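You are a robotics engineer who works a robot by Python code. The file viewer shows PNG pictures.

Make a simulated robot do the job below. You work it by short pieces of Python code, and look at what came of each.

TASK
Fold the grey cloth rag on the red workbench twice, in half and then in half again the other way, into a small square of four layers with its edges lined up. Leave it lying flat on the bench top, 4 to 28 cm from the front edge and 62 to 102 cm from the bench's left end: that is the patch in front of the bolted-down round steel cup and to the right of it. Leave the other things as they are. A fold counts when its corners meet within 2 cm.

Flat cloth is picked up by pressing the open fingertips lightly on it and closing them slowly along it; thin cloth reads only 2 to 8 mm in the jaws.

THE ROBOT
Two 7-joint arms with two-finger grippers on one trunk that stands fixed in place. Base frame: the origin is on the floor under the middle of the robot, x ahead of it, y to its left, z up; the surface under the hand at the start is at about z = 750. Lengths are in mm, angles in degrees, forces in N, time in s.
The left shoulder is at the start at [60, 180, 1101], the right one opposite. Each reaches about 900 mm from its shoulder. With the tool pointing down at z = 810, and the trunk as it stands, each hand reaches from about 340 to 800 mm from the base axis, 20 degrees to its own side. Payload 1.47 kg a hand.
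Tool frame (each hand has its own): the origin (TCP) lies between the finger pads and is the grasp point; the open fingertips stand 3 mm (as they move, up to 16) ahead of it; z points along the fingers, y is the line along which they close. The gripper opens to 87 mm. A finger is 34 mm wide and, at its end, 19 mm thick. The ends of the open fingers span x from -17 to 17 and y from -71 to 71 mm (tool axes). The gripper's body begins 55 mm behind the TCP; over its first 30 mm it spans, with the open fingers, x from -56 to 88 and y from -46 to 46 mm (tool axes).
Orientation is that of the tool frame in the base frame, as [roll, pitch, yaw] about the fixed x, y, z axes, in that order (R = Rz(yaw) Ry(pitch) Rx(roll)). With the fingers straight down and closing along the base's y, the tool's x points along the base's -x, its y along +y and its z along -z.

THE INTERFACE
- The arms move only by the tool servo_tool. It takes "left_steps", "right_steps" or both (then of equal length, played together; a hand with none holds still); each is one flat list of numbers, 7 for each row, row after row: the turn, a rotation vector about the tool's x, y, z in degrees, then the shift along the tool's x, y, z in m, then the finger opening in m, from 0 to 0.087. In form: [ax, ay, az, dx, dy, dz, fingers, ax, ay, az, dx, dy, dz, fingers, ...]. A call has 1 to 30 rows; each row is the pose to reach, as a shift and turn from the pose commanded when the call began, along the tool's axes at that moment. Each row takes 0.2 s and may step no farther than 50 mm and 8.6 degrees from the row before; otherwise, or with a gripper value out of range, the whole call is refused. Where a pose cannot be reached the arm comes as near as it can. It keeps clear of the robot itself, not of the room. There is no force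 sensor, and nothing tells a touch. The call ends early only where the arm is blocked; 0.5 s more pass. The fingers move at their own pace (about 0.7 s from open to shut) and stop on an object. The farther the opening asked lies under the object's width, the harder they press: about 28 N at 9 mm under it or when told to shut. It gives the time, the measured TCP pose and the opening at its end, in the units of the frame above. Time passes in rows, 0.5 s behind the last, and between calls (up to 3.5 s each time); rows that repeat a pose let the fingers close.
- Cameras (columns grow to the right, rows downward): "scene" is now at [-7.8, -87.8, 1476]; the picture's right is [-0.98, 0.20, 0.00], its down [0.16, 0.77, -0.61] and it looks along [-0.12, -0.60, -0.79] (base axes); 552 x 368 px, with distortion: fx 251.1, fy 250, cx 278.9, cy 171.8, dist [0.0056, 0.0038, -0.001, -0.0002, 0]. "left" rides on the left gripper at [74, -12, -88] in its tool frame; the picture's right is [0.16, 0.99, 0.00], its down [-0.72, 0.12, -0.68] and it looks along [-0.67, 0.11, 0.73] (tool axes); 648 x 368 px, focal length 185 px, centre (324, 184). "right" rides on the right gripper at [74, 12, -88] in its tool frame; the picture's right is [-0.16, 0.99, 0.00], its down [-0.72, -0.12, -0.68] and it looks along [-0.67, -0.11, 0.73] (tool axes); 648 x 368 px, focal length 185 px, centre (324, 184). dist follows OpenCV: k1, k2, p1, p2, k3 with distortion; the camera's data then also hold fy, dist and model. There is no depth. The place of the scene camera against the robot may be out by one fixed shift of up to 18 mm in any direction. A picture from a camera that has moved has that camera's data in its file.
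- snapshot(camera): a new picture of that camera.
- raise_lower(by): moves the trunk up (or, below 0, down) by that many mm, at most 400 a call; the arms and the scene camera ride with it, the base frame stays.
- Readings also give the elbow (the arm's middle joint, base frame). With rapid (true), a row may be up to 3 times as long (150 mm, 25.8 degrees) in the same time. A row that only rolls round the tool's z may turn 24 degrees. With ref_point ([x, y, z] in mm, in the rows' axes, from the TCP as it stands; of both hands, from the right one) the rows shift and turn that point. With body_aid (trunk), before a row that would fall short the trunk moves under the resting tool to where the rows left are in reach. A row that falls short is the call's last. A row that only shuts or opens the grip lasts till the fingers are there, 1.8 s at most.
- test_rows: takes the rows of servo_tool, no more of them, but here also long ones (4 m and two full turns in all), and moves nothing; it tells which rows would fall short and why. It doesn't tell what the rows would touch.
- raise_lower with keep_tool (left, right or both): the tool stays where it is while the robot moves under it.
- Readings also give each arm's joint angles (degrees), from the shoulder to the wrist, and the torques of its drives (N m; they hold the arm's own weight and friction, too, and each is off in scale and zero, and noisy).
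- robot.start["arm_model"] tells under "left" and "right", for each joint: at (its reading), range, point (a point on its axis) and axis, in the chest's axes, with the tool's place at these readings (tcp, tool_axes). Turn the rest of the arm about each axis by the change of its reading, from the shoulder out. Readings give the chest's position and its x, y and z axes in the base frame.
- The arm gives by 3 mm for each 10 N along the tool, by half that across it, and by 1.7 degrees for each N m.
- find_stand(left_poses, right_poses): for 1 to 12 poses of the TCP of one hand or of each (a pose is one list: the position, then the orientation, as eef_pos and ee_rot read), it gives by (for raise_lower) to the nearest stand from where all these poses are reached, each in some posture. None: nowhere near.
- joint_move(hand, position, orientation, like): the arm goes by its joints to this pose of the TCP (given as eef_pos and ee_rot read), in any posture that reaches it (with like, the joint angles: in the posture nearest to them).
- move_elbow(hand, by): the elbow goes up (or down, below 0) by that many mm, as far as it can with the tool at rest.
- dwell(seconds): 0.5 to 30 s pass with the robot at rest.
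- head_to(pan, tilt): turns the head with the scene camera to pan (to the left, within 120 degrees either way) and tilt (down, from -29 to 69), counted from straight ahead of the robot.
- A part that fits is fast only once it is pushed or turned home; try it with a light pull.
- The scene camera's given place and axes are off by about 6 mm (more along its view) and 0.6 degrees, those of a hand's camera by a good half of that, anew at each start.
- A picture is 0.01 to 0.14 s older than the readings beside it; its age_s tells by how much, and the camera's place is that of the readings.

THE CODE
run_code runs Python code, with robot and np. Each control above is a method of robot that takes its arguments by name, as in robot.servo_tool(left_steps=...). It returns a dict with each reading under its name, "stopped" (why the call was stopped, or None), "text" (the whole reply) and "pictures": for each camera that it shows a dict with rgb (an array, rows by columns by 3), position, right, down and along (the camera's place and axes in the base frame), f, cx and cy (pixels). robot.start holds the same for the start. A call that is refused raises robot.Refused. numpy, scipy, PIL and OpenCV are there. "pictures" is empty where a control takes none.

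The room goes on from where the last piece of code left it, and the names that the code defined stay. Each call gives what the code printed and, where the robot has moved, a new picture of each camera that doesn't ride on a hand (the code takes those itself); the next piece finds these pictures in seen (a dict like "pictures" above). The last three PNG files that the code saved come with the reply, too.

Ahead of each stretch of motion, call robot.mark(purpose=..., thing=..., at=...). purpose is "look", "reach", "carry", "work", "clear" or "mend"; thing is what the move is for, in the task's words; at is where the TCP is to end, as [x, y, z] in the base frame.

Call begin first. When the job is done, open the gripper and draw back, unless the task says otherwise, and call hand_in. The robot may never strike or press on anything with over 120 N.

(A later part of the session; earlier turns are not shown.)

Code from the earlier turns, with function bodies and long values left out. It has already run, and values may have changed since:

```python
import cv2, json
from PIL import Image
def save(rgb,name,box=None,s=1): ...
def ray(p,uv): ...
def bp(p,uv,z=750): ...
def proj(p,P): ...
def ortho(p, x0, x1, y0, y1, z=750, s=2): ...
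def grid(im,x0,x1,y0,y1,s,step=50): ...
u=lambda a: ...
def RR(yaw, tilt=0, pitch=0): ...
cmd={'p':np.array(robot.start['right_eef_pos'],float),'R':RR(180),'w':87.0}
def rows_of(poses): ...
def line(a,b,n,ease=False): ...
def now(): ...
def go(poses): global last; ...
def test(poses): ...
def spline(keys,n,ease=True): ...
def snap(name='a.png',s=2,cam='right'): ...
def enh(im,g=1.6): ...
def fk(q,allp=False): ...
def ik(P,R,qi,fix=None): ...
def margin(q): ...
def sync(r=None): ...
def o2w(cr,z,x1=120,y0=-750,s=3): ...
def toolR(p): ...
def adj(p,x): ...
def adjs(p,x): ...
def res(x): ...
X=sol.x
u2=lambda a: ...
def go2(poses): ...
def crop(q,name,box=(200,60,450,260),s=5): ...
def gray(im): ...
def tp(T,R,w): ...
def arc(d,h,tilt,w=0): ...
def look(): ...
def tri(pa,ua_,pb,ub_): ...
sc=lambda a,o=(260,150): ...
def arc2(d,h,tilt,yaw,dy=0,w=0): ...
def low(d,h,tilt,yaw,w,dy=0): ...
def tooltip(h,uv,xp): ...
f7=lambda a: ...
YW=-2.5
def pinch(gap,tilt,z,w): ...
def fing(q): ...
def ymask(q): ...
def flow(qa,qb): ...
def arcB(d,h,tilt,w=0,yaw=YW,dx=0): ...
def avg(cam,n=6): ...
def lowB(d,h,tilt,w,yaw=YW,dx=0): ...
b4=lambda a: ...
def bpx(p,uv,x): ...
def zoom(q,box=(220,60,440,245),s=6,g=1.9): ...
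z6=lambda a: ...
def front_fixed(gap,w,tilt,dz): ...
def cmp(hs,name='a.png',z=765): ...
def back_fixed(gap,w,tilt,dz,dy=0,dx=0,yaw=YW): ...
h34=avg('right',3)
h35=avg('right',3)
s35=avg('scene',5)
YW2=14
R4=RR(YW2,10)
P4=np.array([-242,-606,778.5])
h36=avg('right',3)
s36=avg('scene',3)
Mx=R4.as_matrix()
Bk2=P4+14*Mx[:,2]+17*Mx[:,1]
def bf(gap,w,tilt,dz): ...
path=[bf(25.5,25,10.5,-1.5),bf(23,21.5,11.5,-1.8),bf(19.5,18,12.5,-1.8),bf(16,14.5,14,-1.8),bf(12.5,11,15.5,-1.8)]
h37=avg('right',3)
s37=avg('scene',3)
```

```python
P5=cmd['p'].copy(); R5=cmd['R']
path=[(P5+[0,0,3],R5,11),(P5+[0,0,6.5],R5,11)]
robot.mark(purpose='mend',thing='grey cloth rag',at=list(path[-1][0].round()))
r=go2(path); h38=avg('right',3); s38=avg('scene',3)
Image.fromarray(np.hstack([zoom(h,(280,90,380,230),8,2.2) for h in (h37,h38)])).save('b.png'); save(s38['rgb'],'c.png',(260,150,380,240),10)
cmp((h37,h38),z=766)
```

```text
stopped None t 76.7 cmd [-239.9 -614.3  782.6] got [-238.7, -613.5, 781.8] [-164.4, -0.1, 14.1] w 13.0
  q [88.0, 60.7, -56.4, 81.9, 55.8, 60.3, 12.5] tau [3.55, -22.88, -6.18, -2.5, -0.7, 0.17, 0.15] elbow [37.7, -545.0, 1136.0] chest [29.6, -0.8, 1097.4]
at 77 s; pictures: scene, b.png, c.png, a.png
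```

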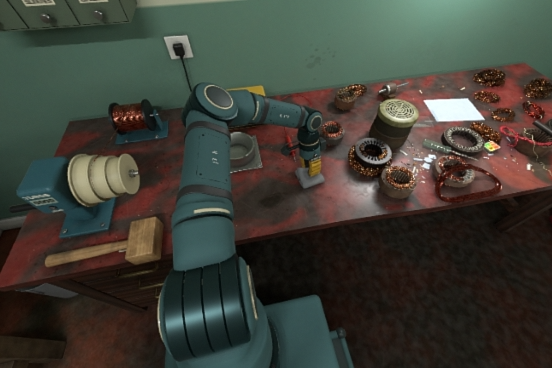

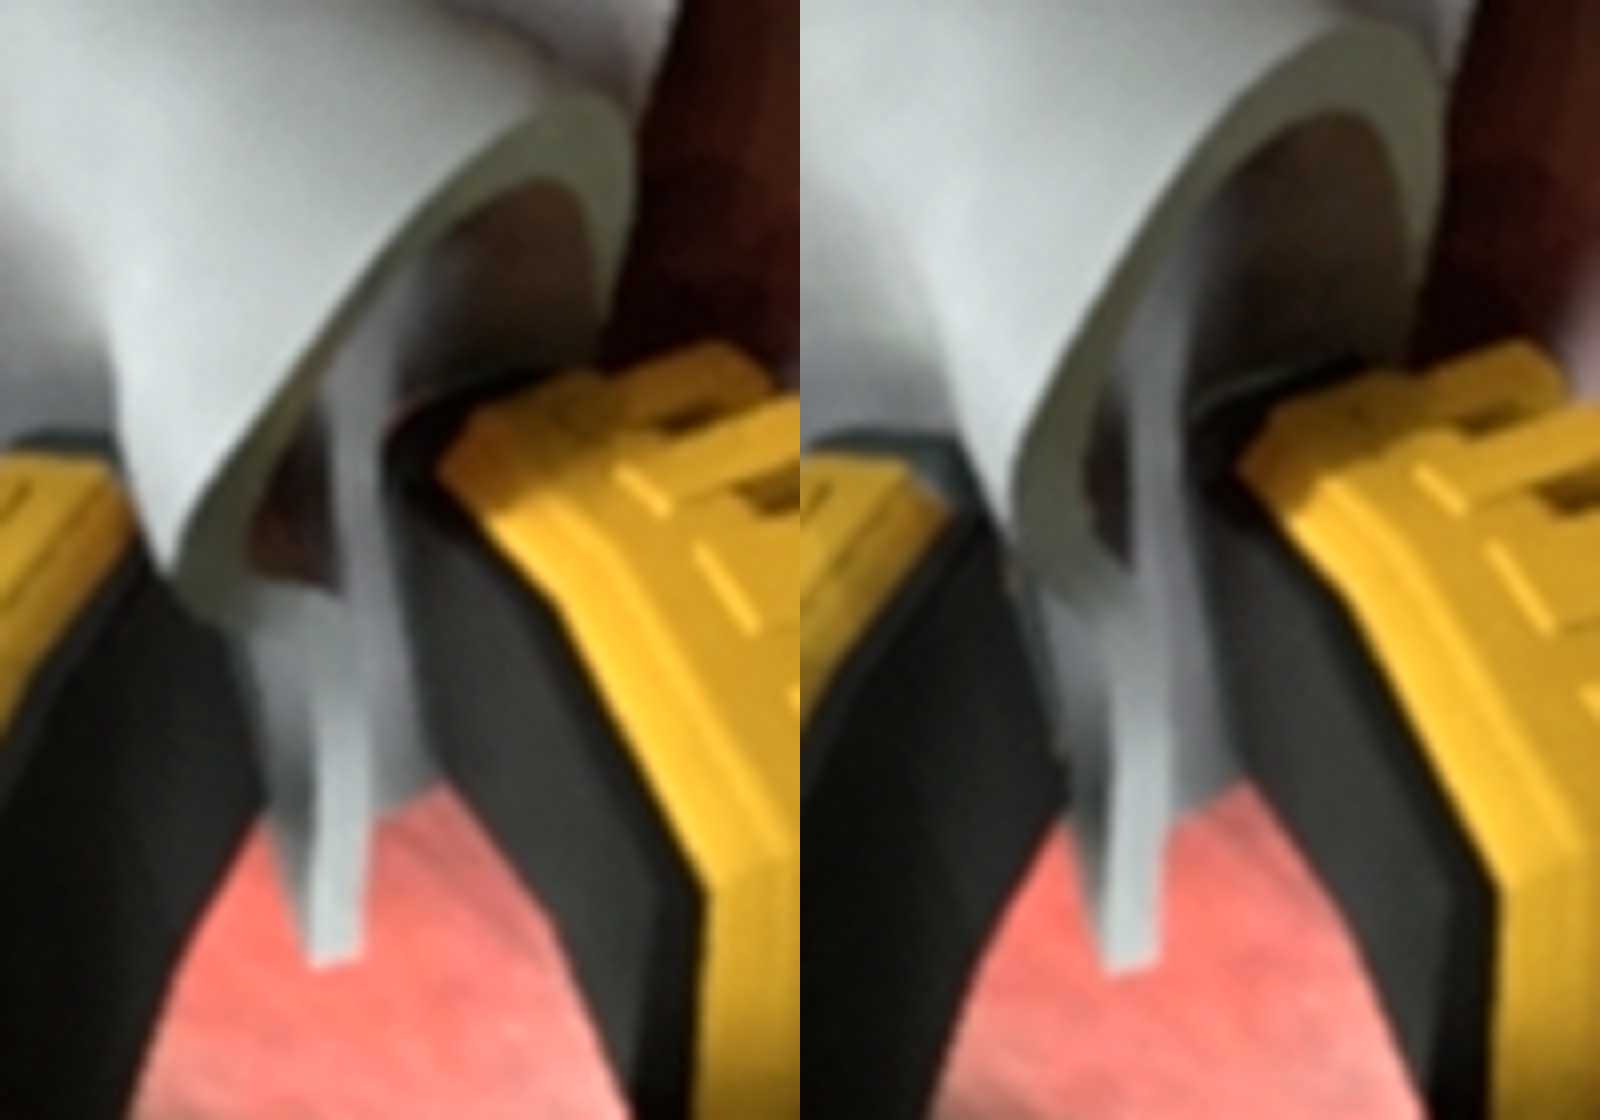

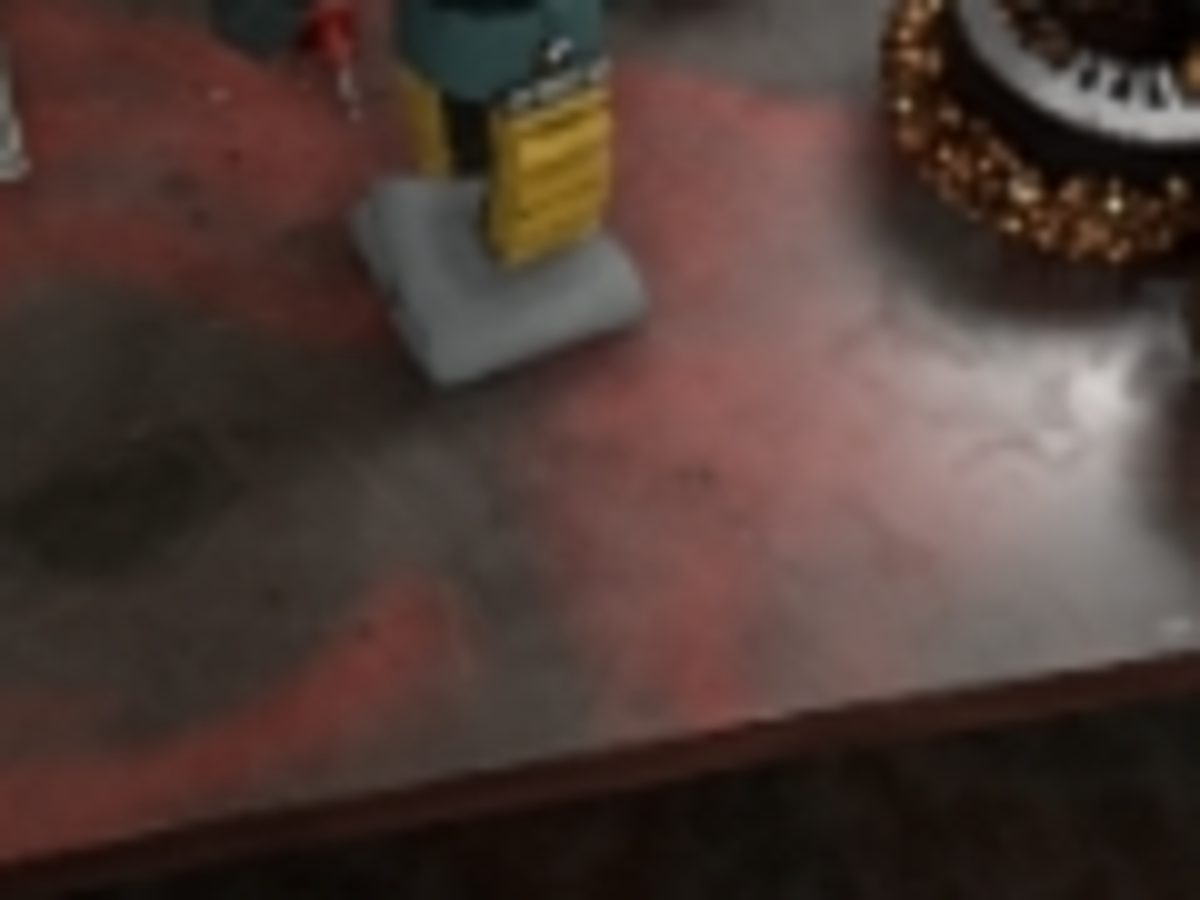

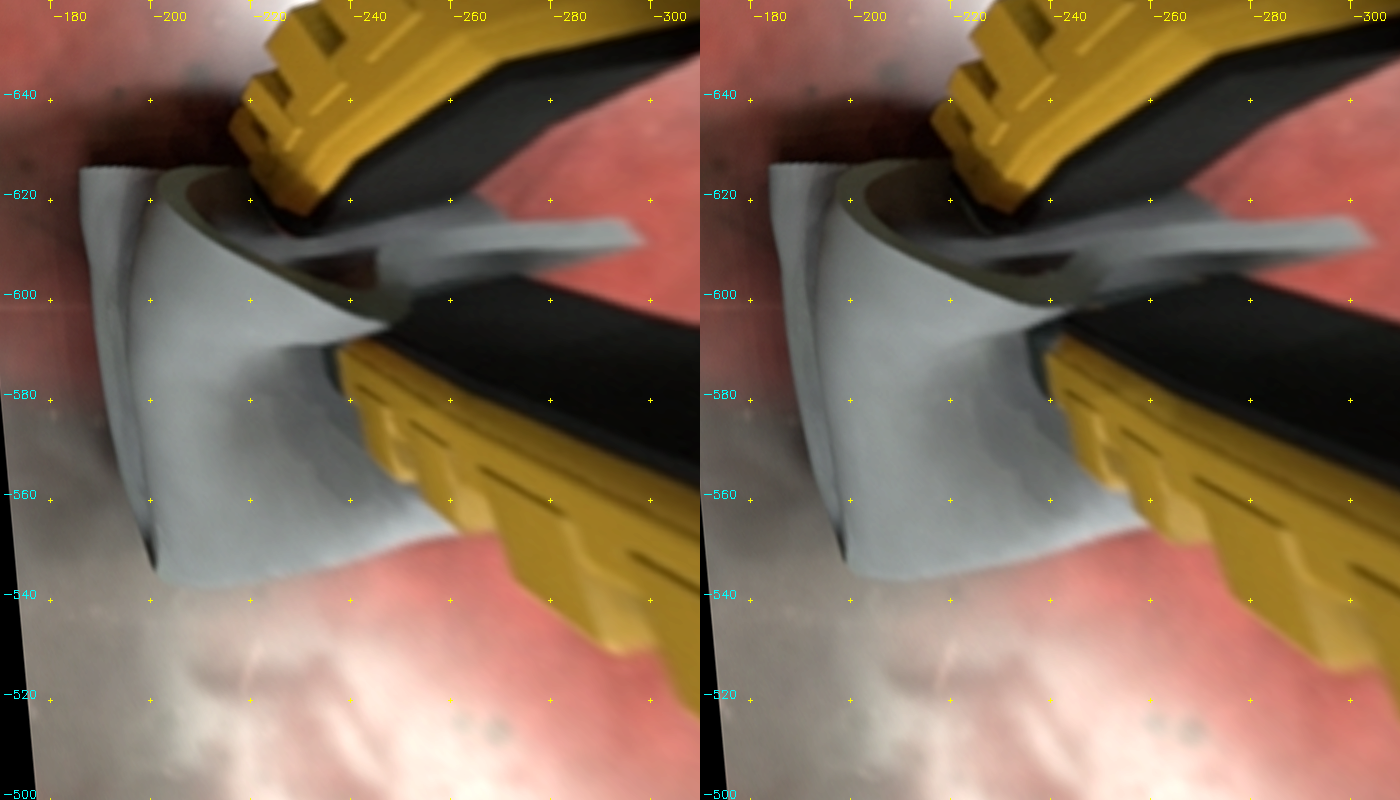

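```python
def tpos(T,yaw,tilt,w): 
    R=RR(yaw,tilt); return (np.array(T,float)-13*R.as_matrix()[:,2],R,w)
Tn=cmd['p']+13*cmd['R'].as_matrix()[:,2]; print(Tn)
path=[(cmd['p'],cmd['R'],5),
 tpos([-241,-607,780],13.5,14,5),tpos([-242.5,-599,790],13,10,5),tpos([-244.5,-588,798],12.5,4,5),tpos([-247,-574,803],12,-4,5),
 tpos([-249,-560,804],11.5,-12,5),tpos([-251,-546,801],11,-20,5),tpos([-253,-534,795],10.5,-28,5),tpos([-255,-524,787],10,-35,5),tpos([-256,-518,780],9.5,-41,5),tpos([-256.5,-515,775],9,-45,5)]
test(path+[tpos([-262,-480,785],9,-45,5)])
for j3 in (-60,-45,-30):
    q,e=ik(path[-1][0],path[-1][1],np.array([100,50,-45,120,120,60,-60.]),(2,j3)); print(q,round(e,1),margin(q))
```

```text
[-240.77 -610.94  770.06]
every row is in reach
[ 97.45  74.06 -60.   117.02 136.25 102.42 -50.2 ] 0.0 12.577694365627835
[107.84  61.47 -45.   117.02 125.86  89.6  -61.37] 0.0 21.16035508866959
[119.58  53.84 -30.   117.02 119.38  78.32 -68.62] 0.0 9.423686994097793
at 77 s; pictures: scene
```

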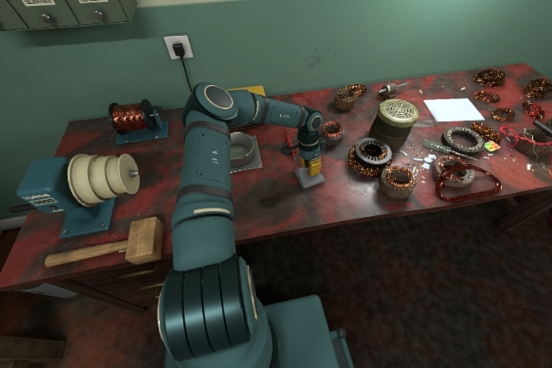

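```python
full=path
robot.mark(purpose='mend',thing='grey cloth rag',at=list(full[5][0].round()))
r=go2(full[:6])
h39,s39=look(); crop(h39,'b.png',(200,20,560,260),4)
```

```text
stopped None t 78.8 cmd [-249.5 -557.4  816.7] got [-246.9, -556.5, 816.3] [168.4, -0.2, 11.5] w 6.7
  q [99.4, 44.4, -43.5, 107.7, 85.5, 49.0, -28.0] tau [4.62, -19.73, -5.05, -3.3, -0.27, 0.32, 0.15] elbow [-10.1, -511.6, 1237.6] chest [30.4, 0.7, 1101.4]
at 79 s; pictures: scene, a.png, c.png, b.png
```

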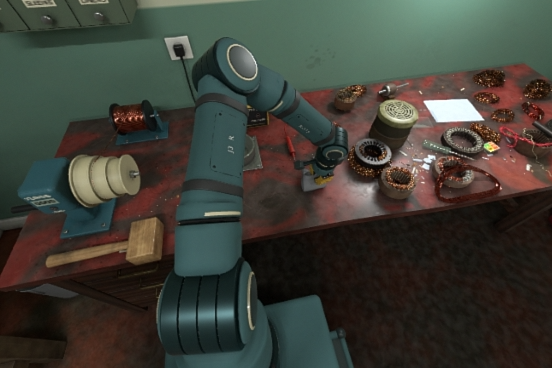

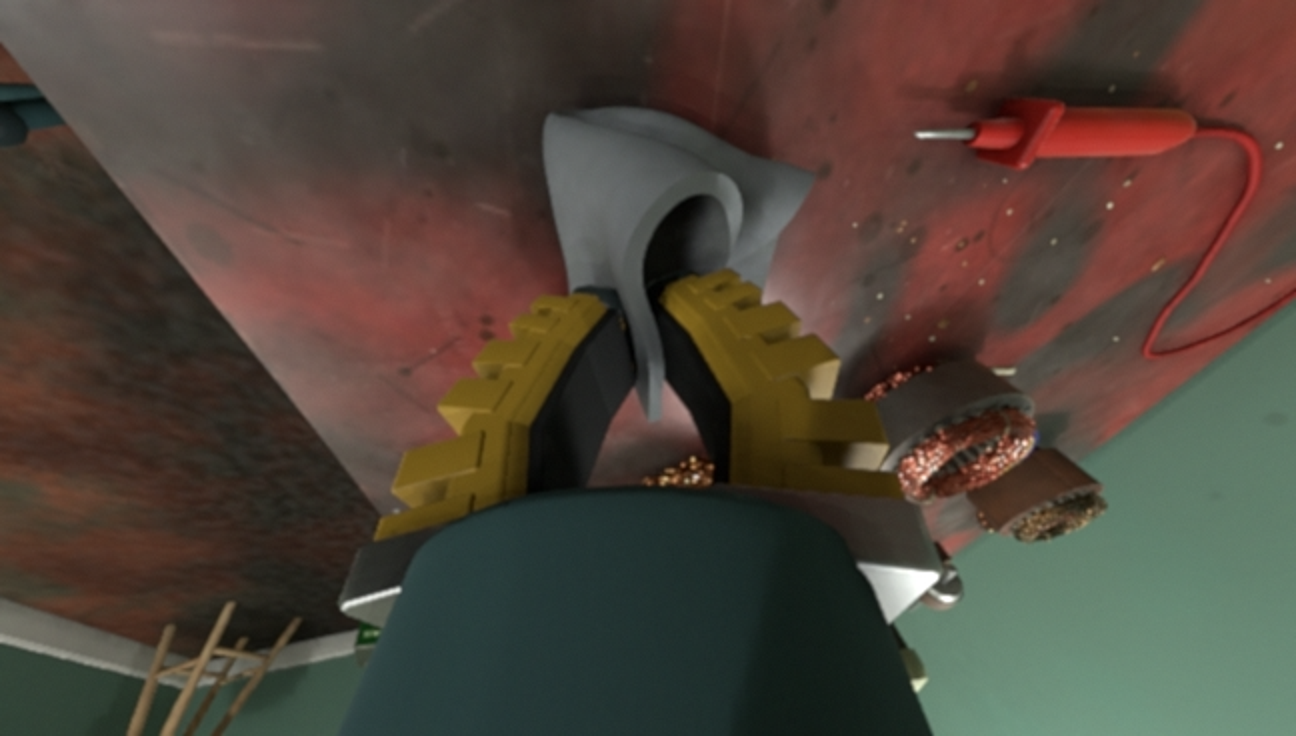

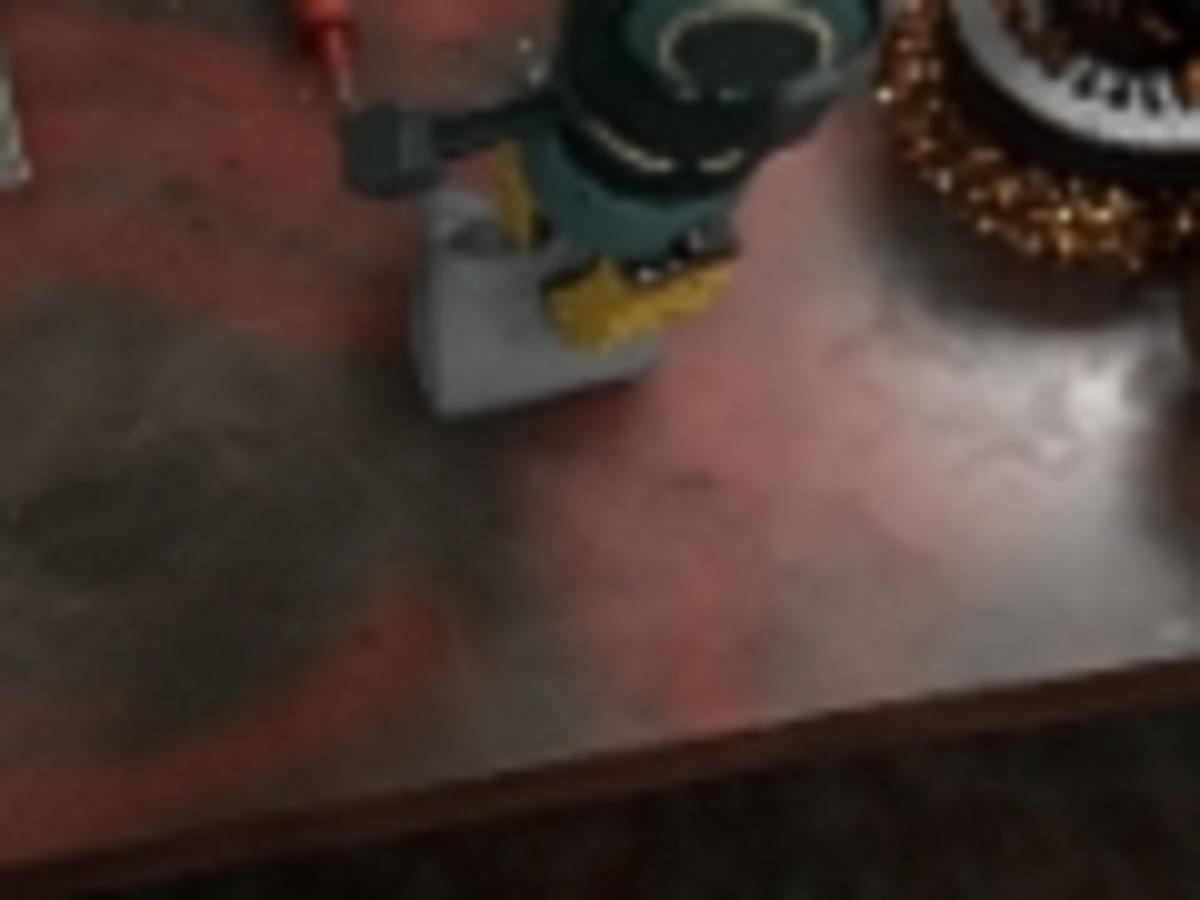

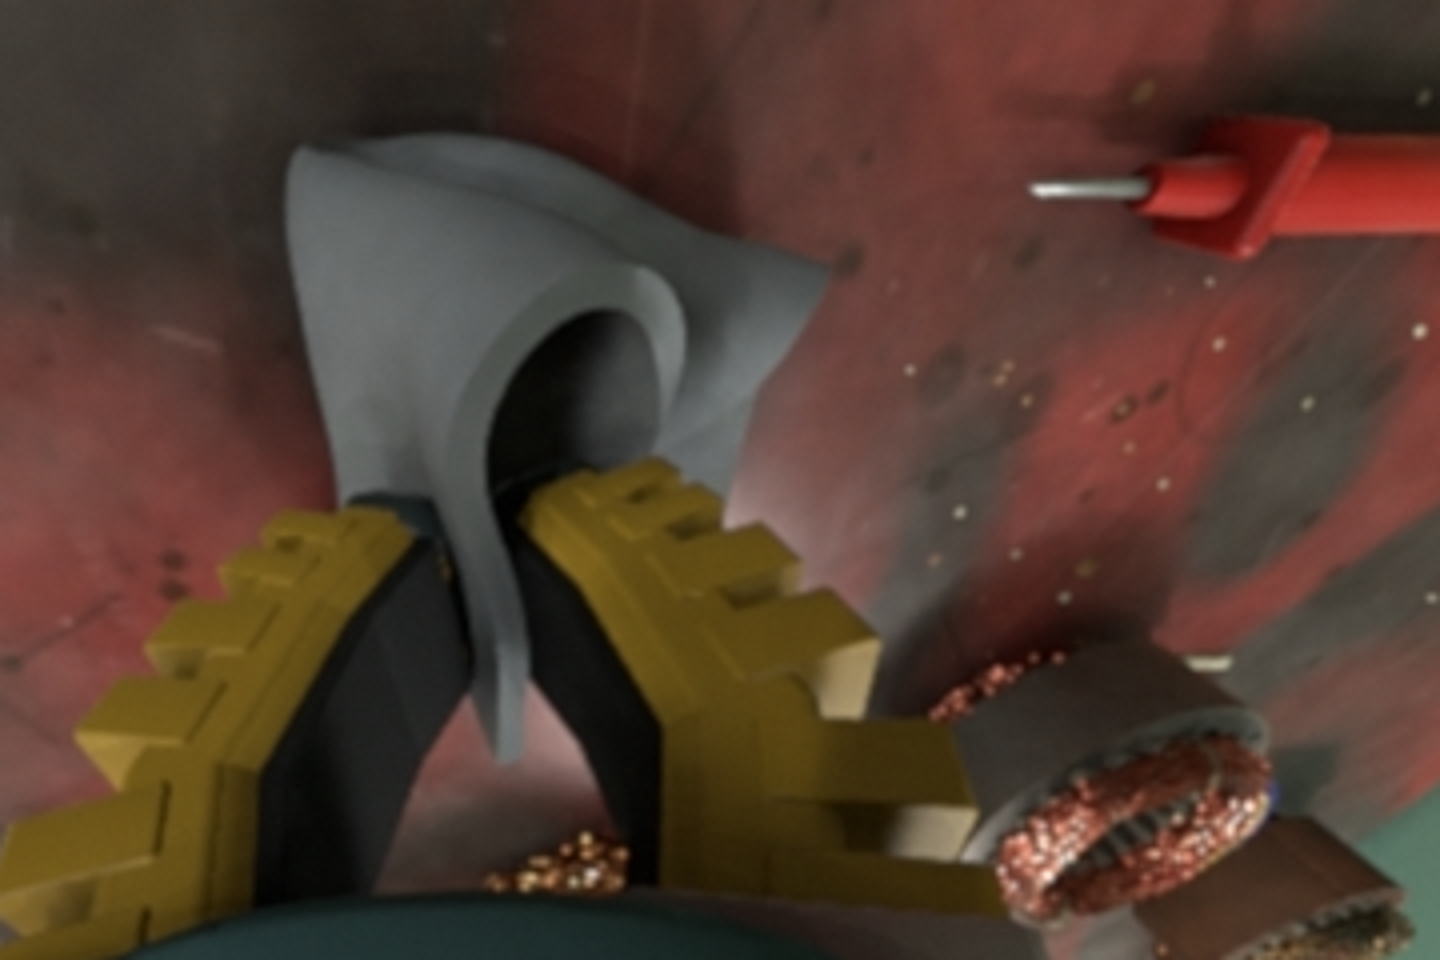

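```python
hq=avg('right',5); sq=avg('scene',8)
c=adj(hq,X); s=adjs(sq,X[7:13]); print(c['position'])
print('nose',tri(c,b4([303,150]),s,sc([443,416])))
for z in (754,760,770,780): print(z,bp(c,b4([[440,133],[600,178],[700,230],[830,270],[765,385],[728,510],[640,268]]),z)[:,:2].round().tolist())
Image.fromarray(zoom(hq,(255,35,425,220),7,2.2)).save('b.png')
Image.fromarray(cv2.resize(enh(sq['rgb'][160:197,292:337],1.8),None,fx=24,fy=24,interpolation=cv2.INTER_LANCZOS4)).save('c.png')
cmp((h38,hq),z=757)
```

```text
[-180.75 -537.46  904.03]
nose (array([-196.85, -536.78,  762.05]), np.float64(0.23642024169585926))
754 [[-195.0, -560.0], [-201.0, -589.0], [-209.0, -610.0], [-216.0, -641.0], [-240.0, -633.0], [-271.0, -632.0], [-216.0, -599.0]]
760 [[-194.0, -559.0], [-200.0, -586.0], [-208.0, -607.0], [-215.0, -636.0], [-237.0, -629.0], [-268.0, -628.0], [-214.0, -596.0]]
770 [[-193.0, -557.0], [-199.0, -583.0], [-206.0, -602.0], [-212.0, -630.0], [-233.0, -623.0], [-262.0, -622.0], [-212.0, -592.0]]
780 [[-192.0, -556.0], [-197.0, -580.0], [-204.0, -597.0], [-210.0, -623.0], [-230.0, -616.0], [-256.0, -616.0], [-210.0, -588.0]]
at 79 s; pictures: b.png, c.png, a.png
```

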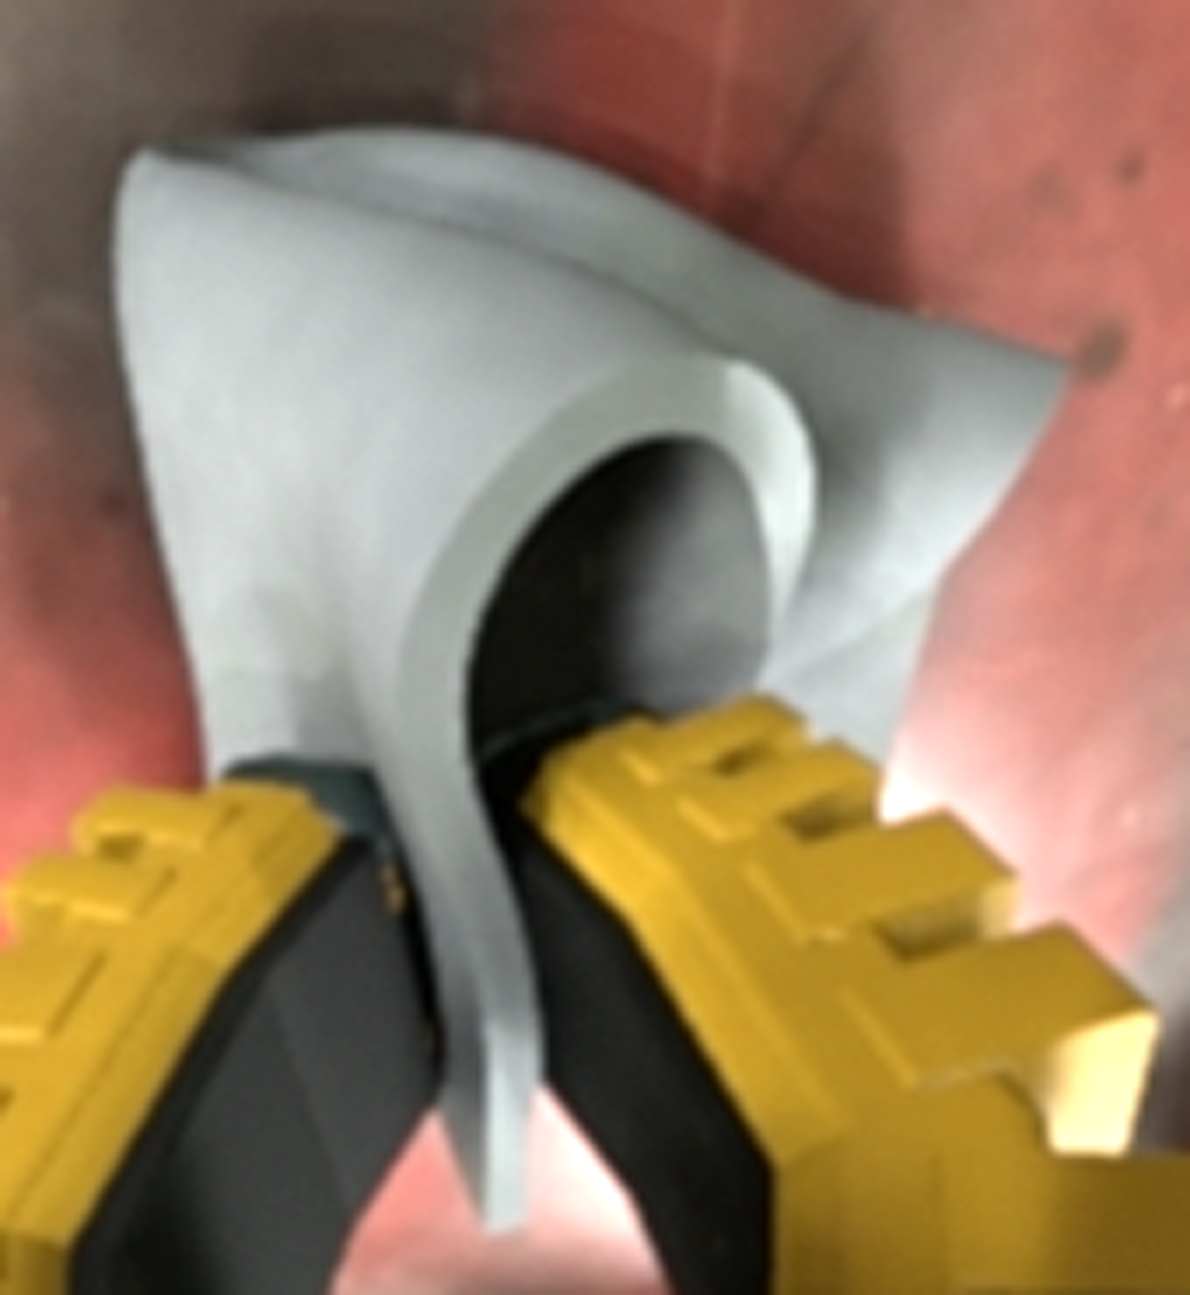

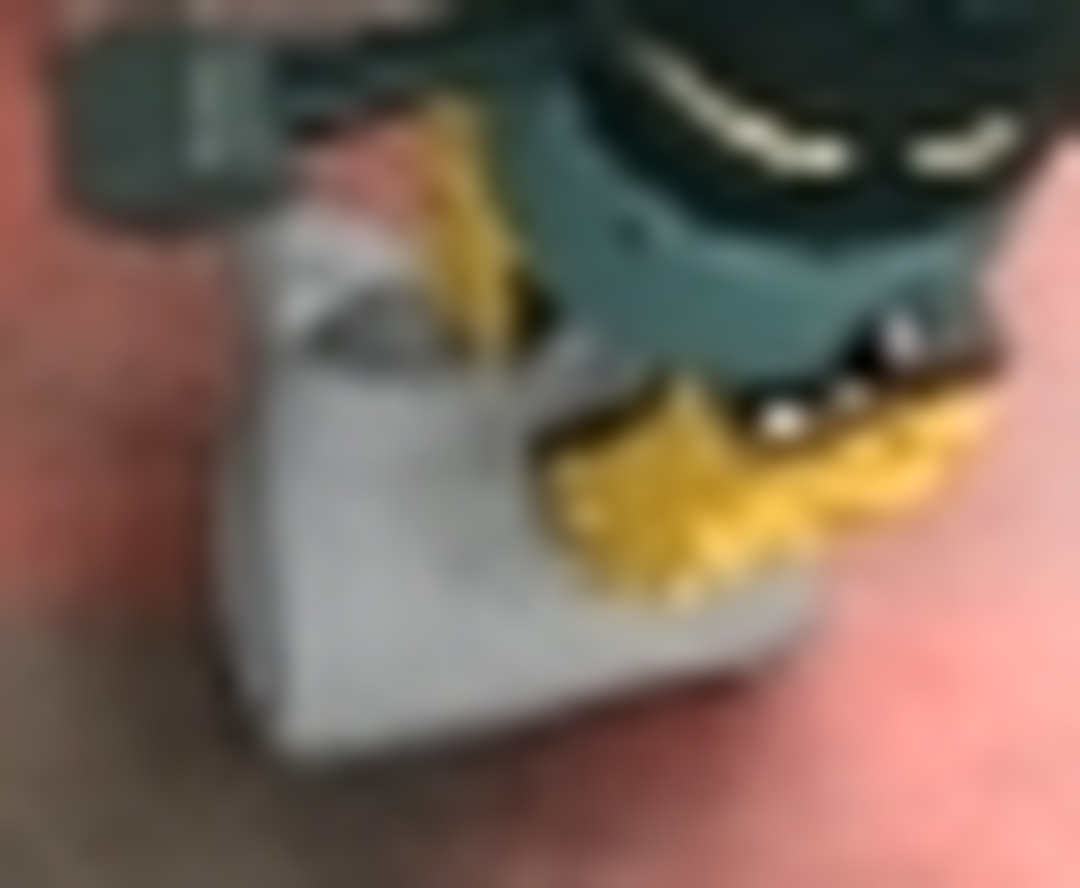

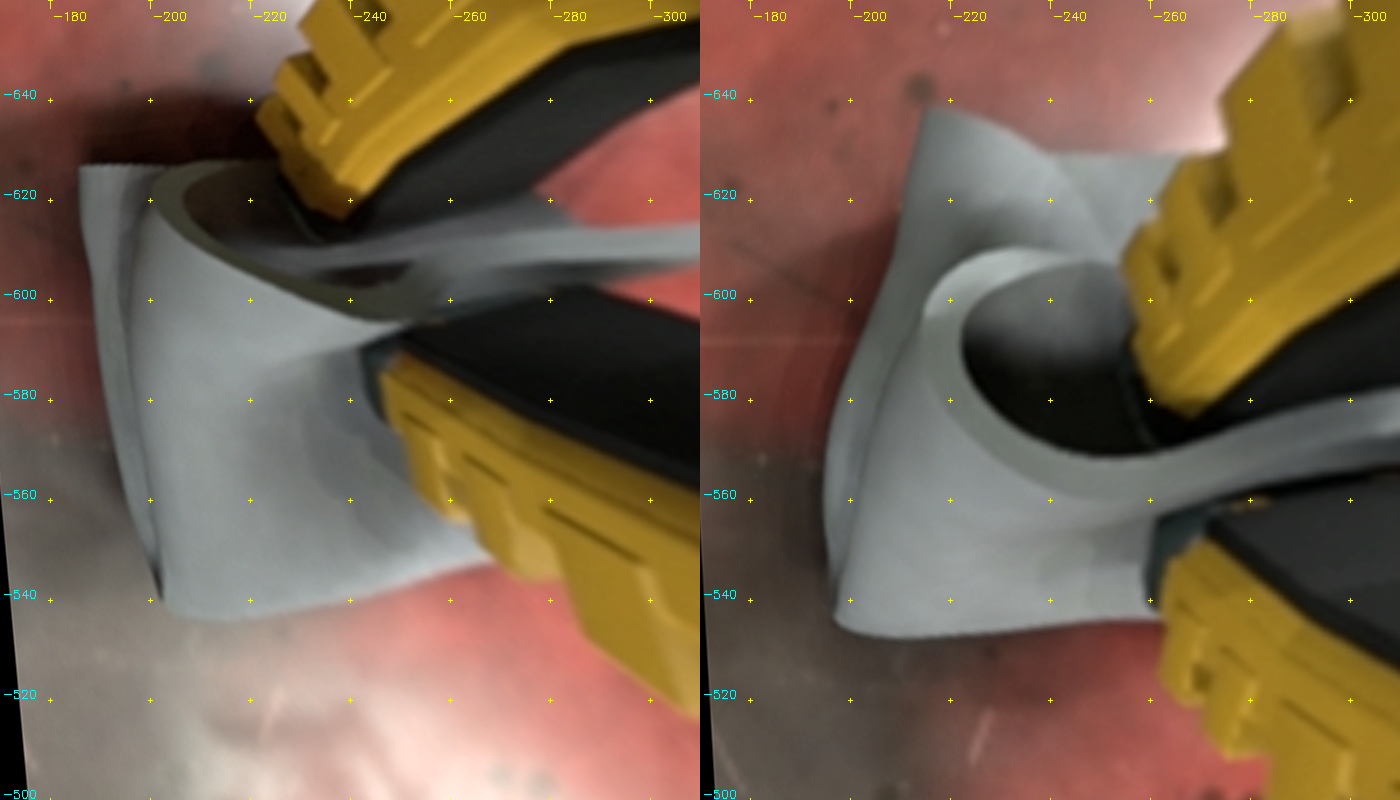

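```python
path=[tpos([-248,-567,803],11.5,-4,5),tpos([-247,-575,801],11.5,4,5),tpos([-246,-583,798],12,12,5),tpos([-245,-590,795],12,20,5),tpos([-244,-596,791],12,28,5),tpos([-243,-601,787],12,36,5),tpos([-242,-604,784],12,43,5),tpos([-242,-605,783],12,48,5)]
test(path)
robot.mark(purpose='mend',thing='grey cloth rag',at=list(path[-1][0].round()))
r=go2(path)
h40=avg('right',4); s40=avg('scene',4)
def show(h,s_,box=(240,40,470,250),k=6):
    Image.fromarray(zoom(h,box,k,2.3)).save('b.png')
    Image.fromarray(cv2.resize(enh(s_['rgb'][158:197,288:335],1.8),None,fx=22,fy=22,interpolation=cv2.INTER_LANCZOS4)).save('c.png')
show(h40,s40)
```

```text
every row is in reach
stopped None t 81.0 cmd [-240.  -614.4  791.7] got [-239.8, -615.5, 790.6] [-131.6, 0.2, 12.0] w 6.7
  q [92.0, 75.1, -62.0, 52.5, 34.2, 90.5, 34.8] tau [3.79, -24.39, -5.24, -1.48, -1.13, 0.48, 0.08] elbow [16.7, -539.7, 1054.4] chest [30.2, 0.9, 1101.4]
at 81 s; pictures: scene, b.png, c.png
```

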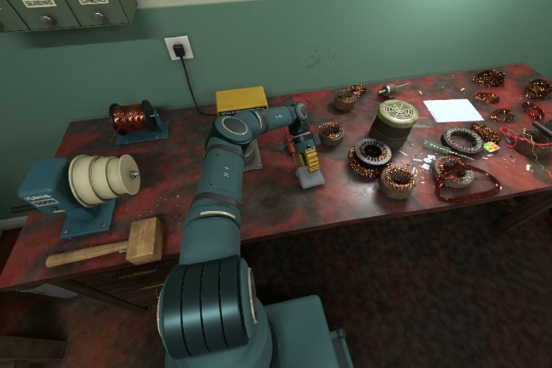

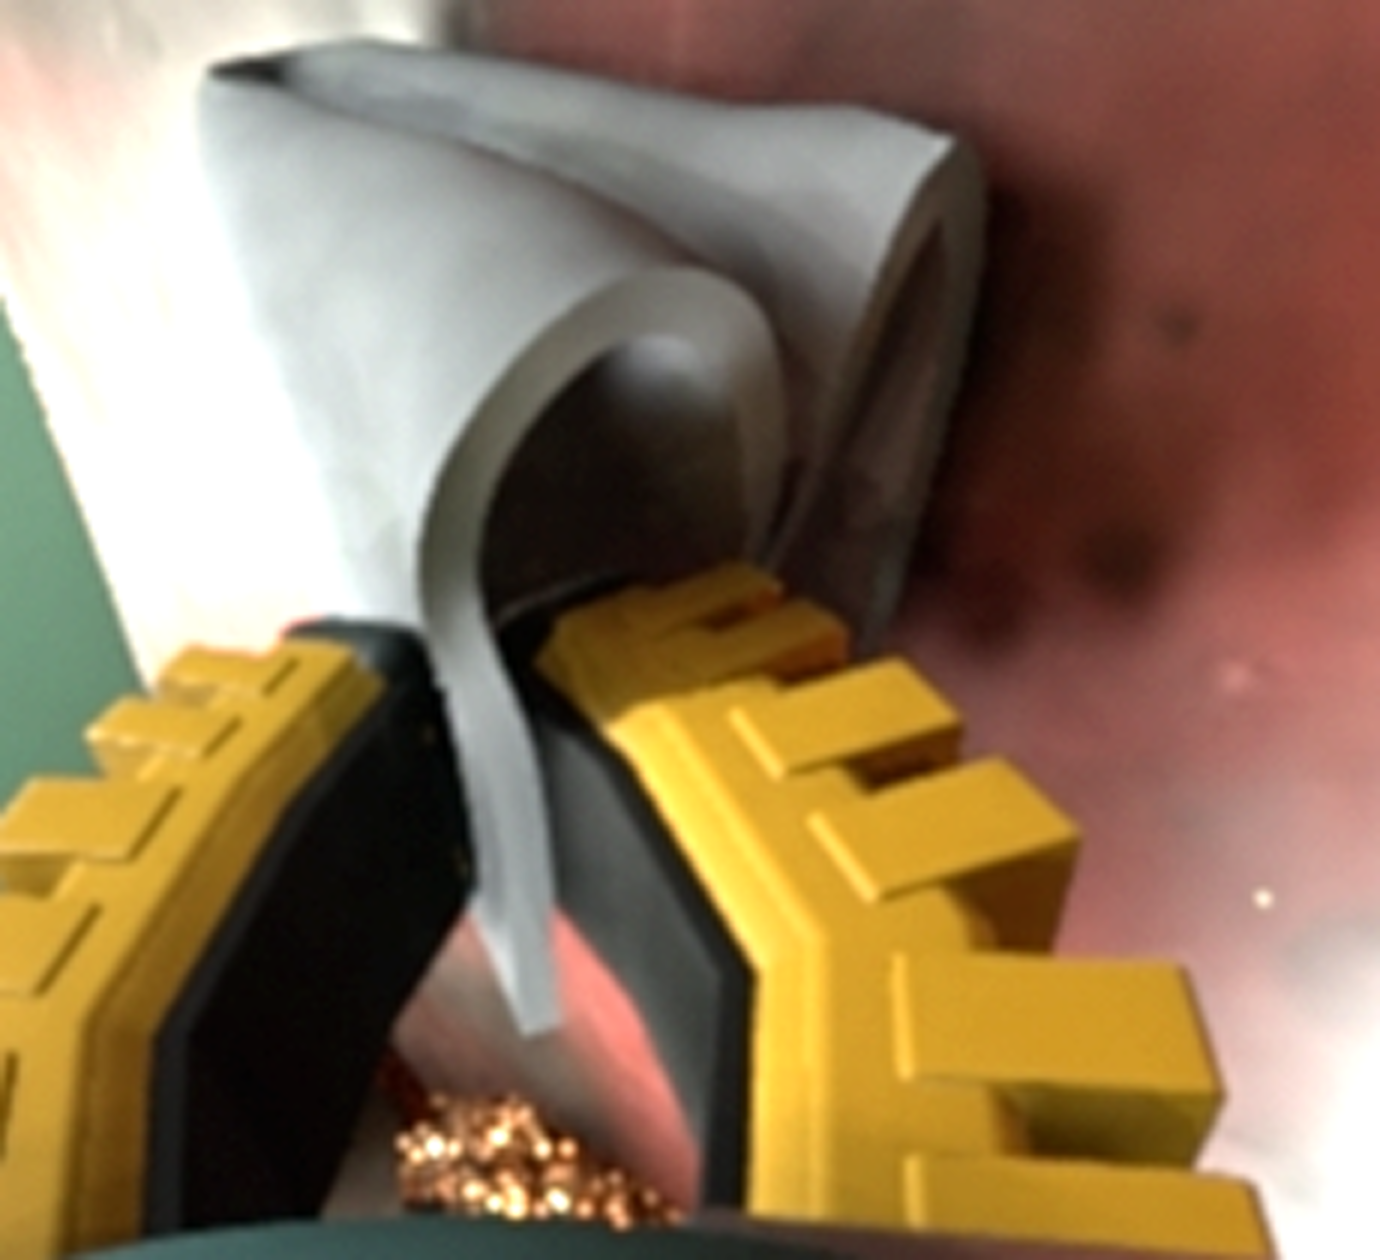

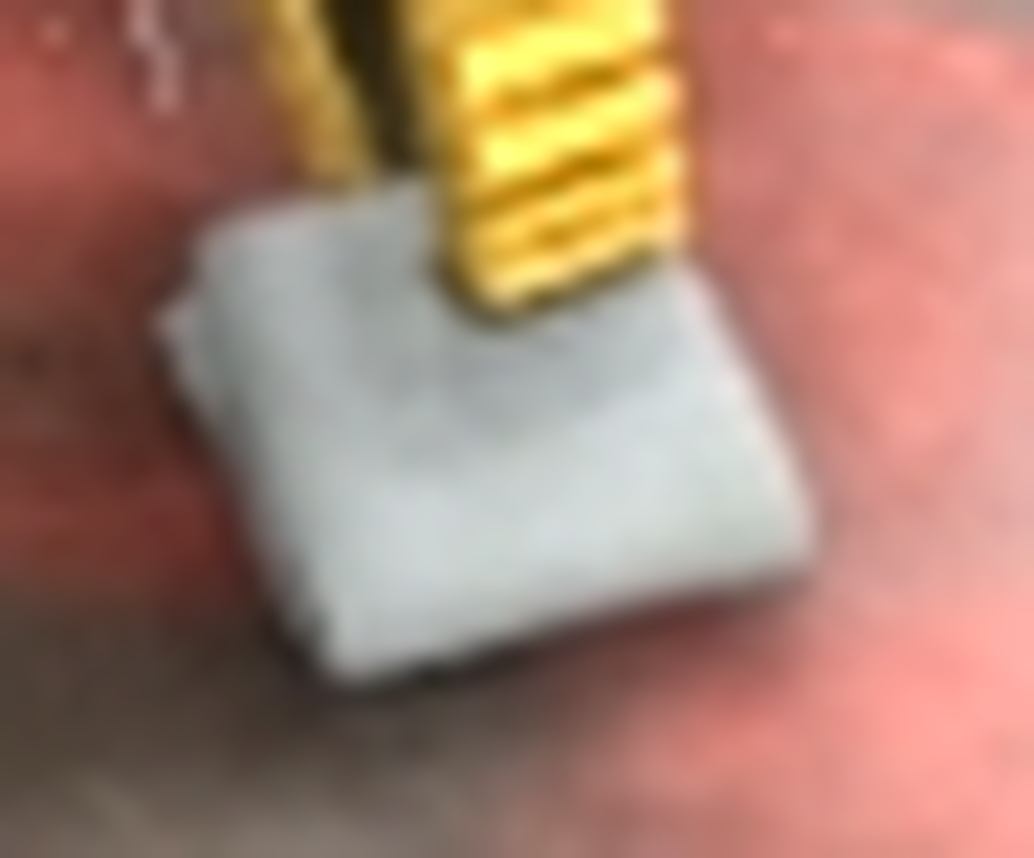

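```python
def lowC(L,yaw,tilt,w,gap=None):
    R=RR(yaw,tilt); M_=R.as_matrix(); g=(w+1.5) if gap is None else gap
    return (np.array(L,float)-13*M_[:,2]-g/2*M_[:,1],R,w)
Mx=cmd['R'].as_matrix(); L0=cmd['p']+13*Mx[:,2]+3.3*Mx[:,1]; print(L0)
path=[lowC(L0,12,48,10),lowC(L0,12,48,14),lowC(L0,12,48,18)]
robot.mark(purpose='mend',thing='grey cloth rag',at=list(path[-1][0].round()))
r=go2(path)
h41=avg('right',4); s41=avg('scene',4); show(h41,s41)
```

```text
[-241.54 -607.16  780.55]
stopped None t 82.1 cmd [-240.9 -610.2  796.5] got [-240.8, -612.1, 796.1] [-131.7, 0.2, 12.0] w 19.9
  q [91.3, 74.3, -62.2, 54.6, 34.0, 89.7, 33.9] tau [4.53, -23.6, -5.21, -2.15, -1.22, 0.71, 0.16] elbow [19.8, -538.8, 1059.1] chest [30.2, 0.9, 1101.4]
at 82 s; pictures: scene, b.png, c.png
```

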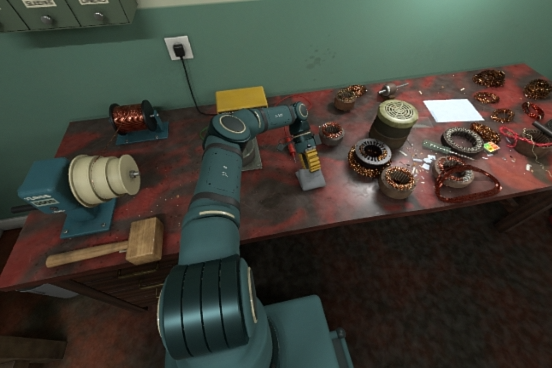

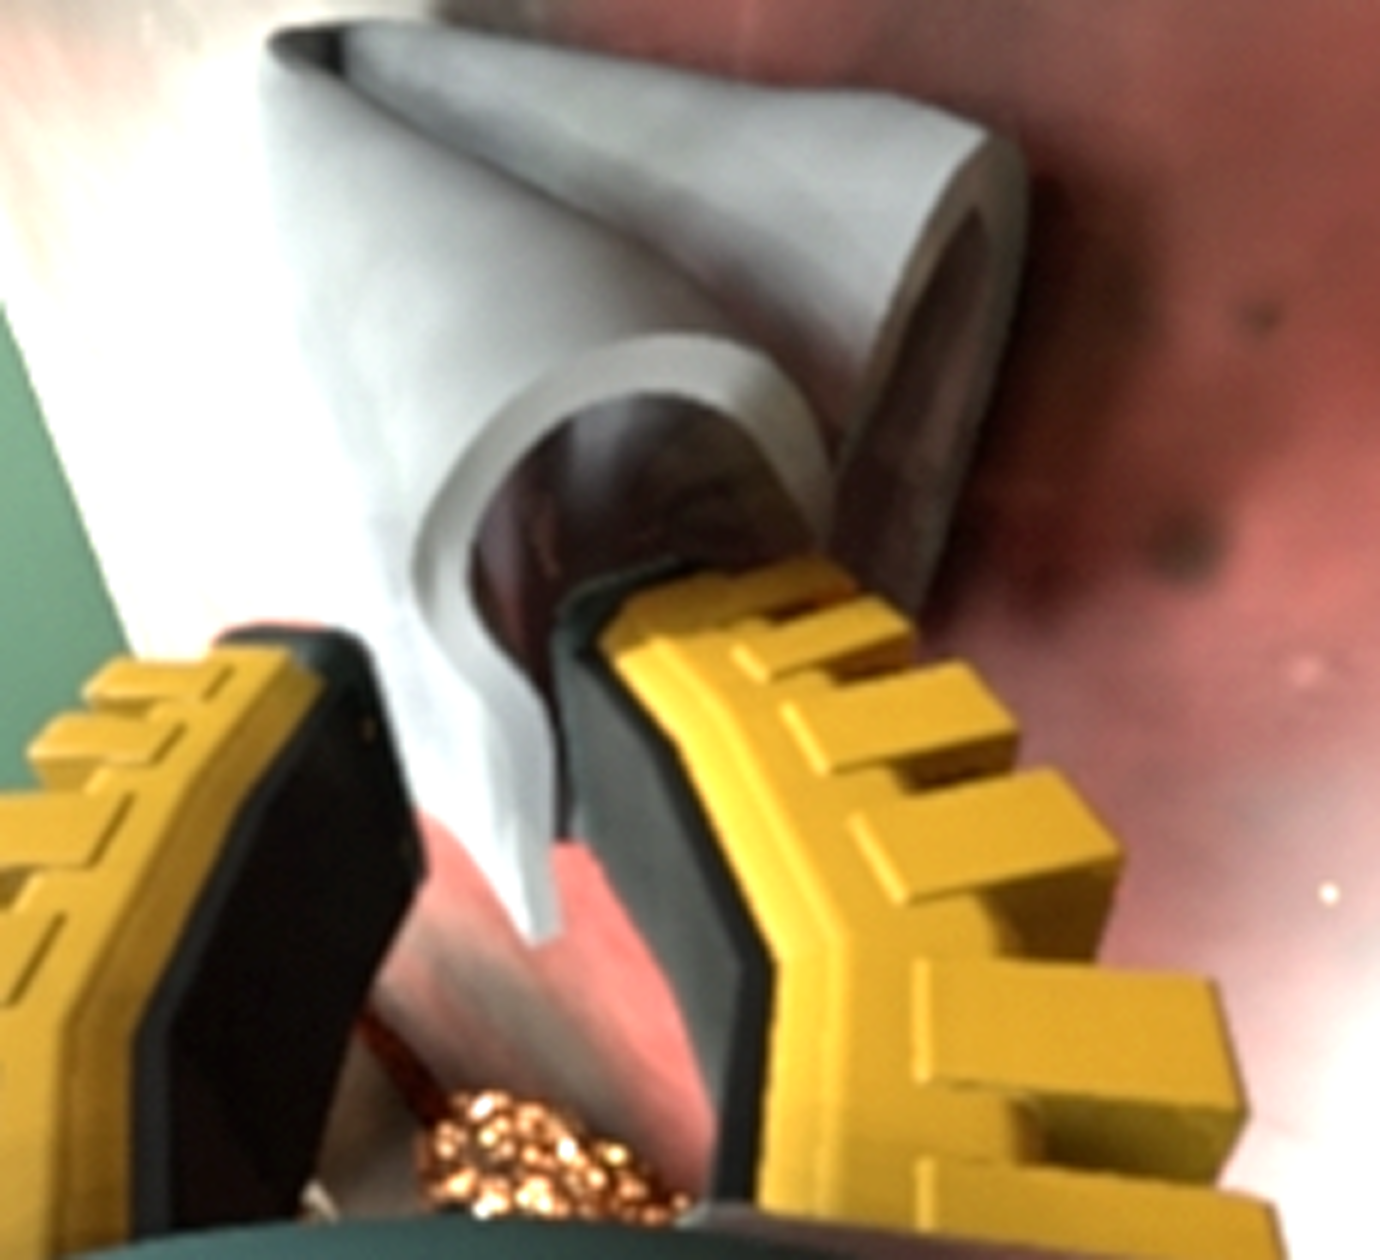

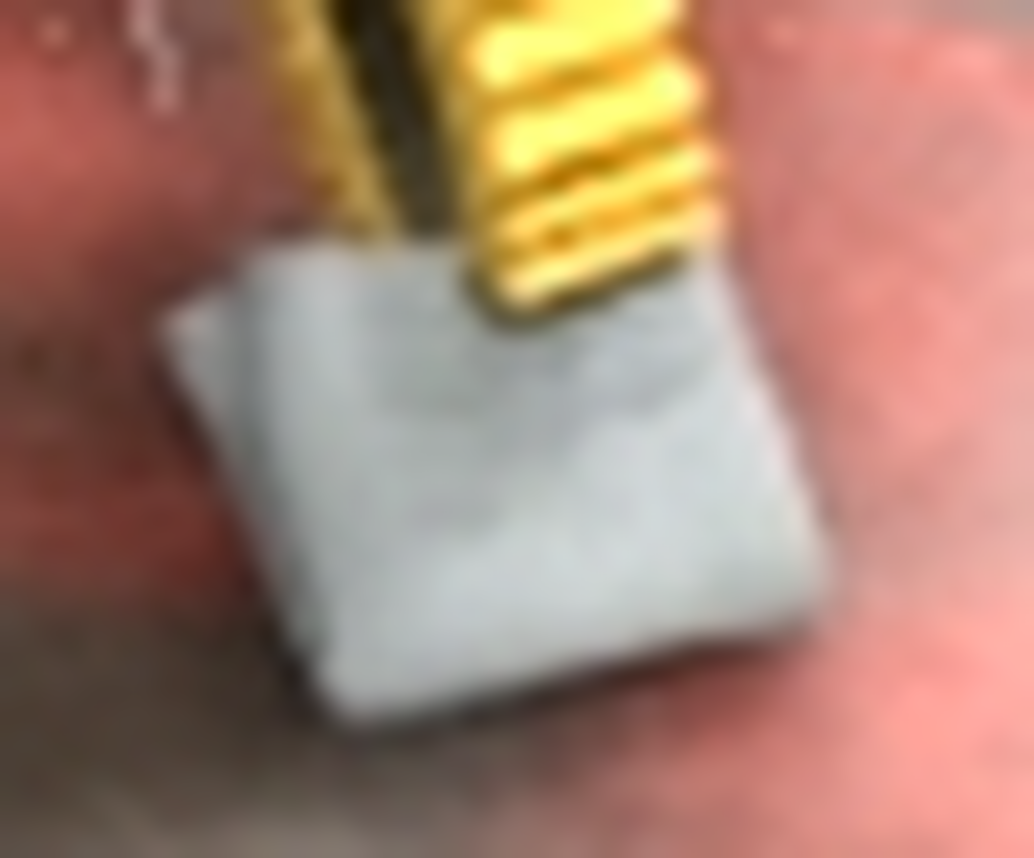

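```python
print(cmd)
print(now())
```

```text
{'p': array([-240.89, -610.23,  796.49]), 'R': Rotation.from_matrix(array([[ 0.98,  0.14, -0.15],
                            [ 0.21, -0.65,  0.73],
                            [ 0.  , -0.74, -0.67]])), 'w': 18}
(array([-240.89, -610.23,  796.49]), Rotation.from_matrix(array([[ 0.98,  0.14, -0.15],
                            [ 0.21, -0.65,  0.73],
                            [ 0.  , -0.74, -0.67]])), 18)
at 82 s; pictures: none, as the robot has not moved
```

```python
h42=avg('right',8); s42=avg('scene',8)
Image.fromarray(cv2.resize(enh(h42['rgb']),None,fx=2,fy=2,interpolation=cv2.INTER_LANCZOS4)).save('a.png')
show(h42,s42)
```

```text
at 82 s; pictures: a.png, b.png, c.png
```

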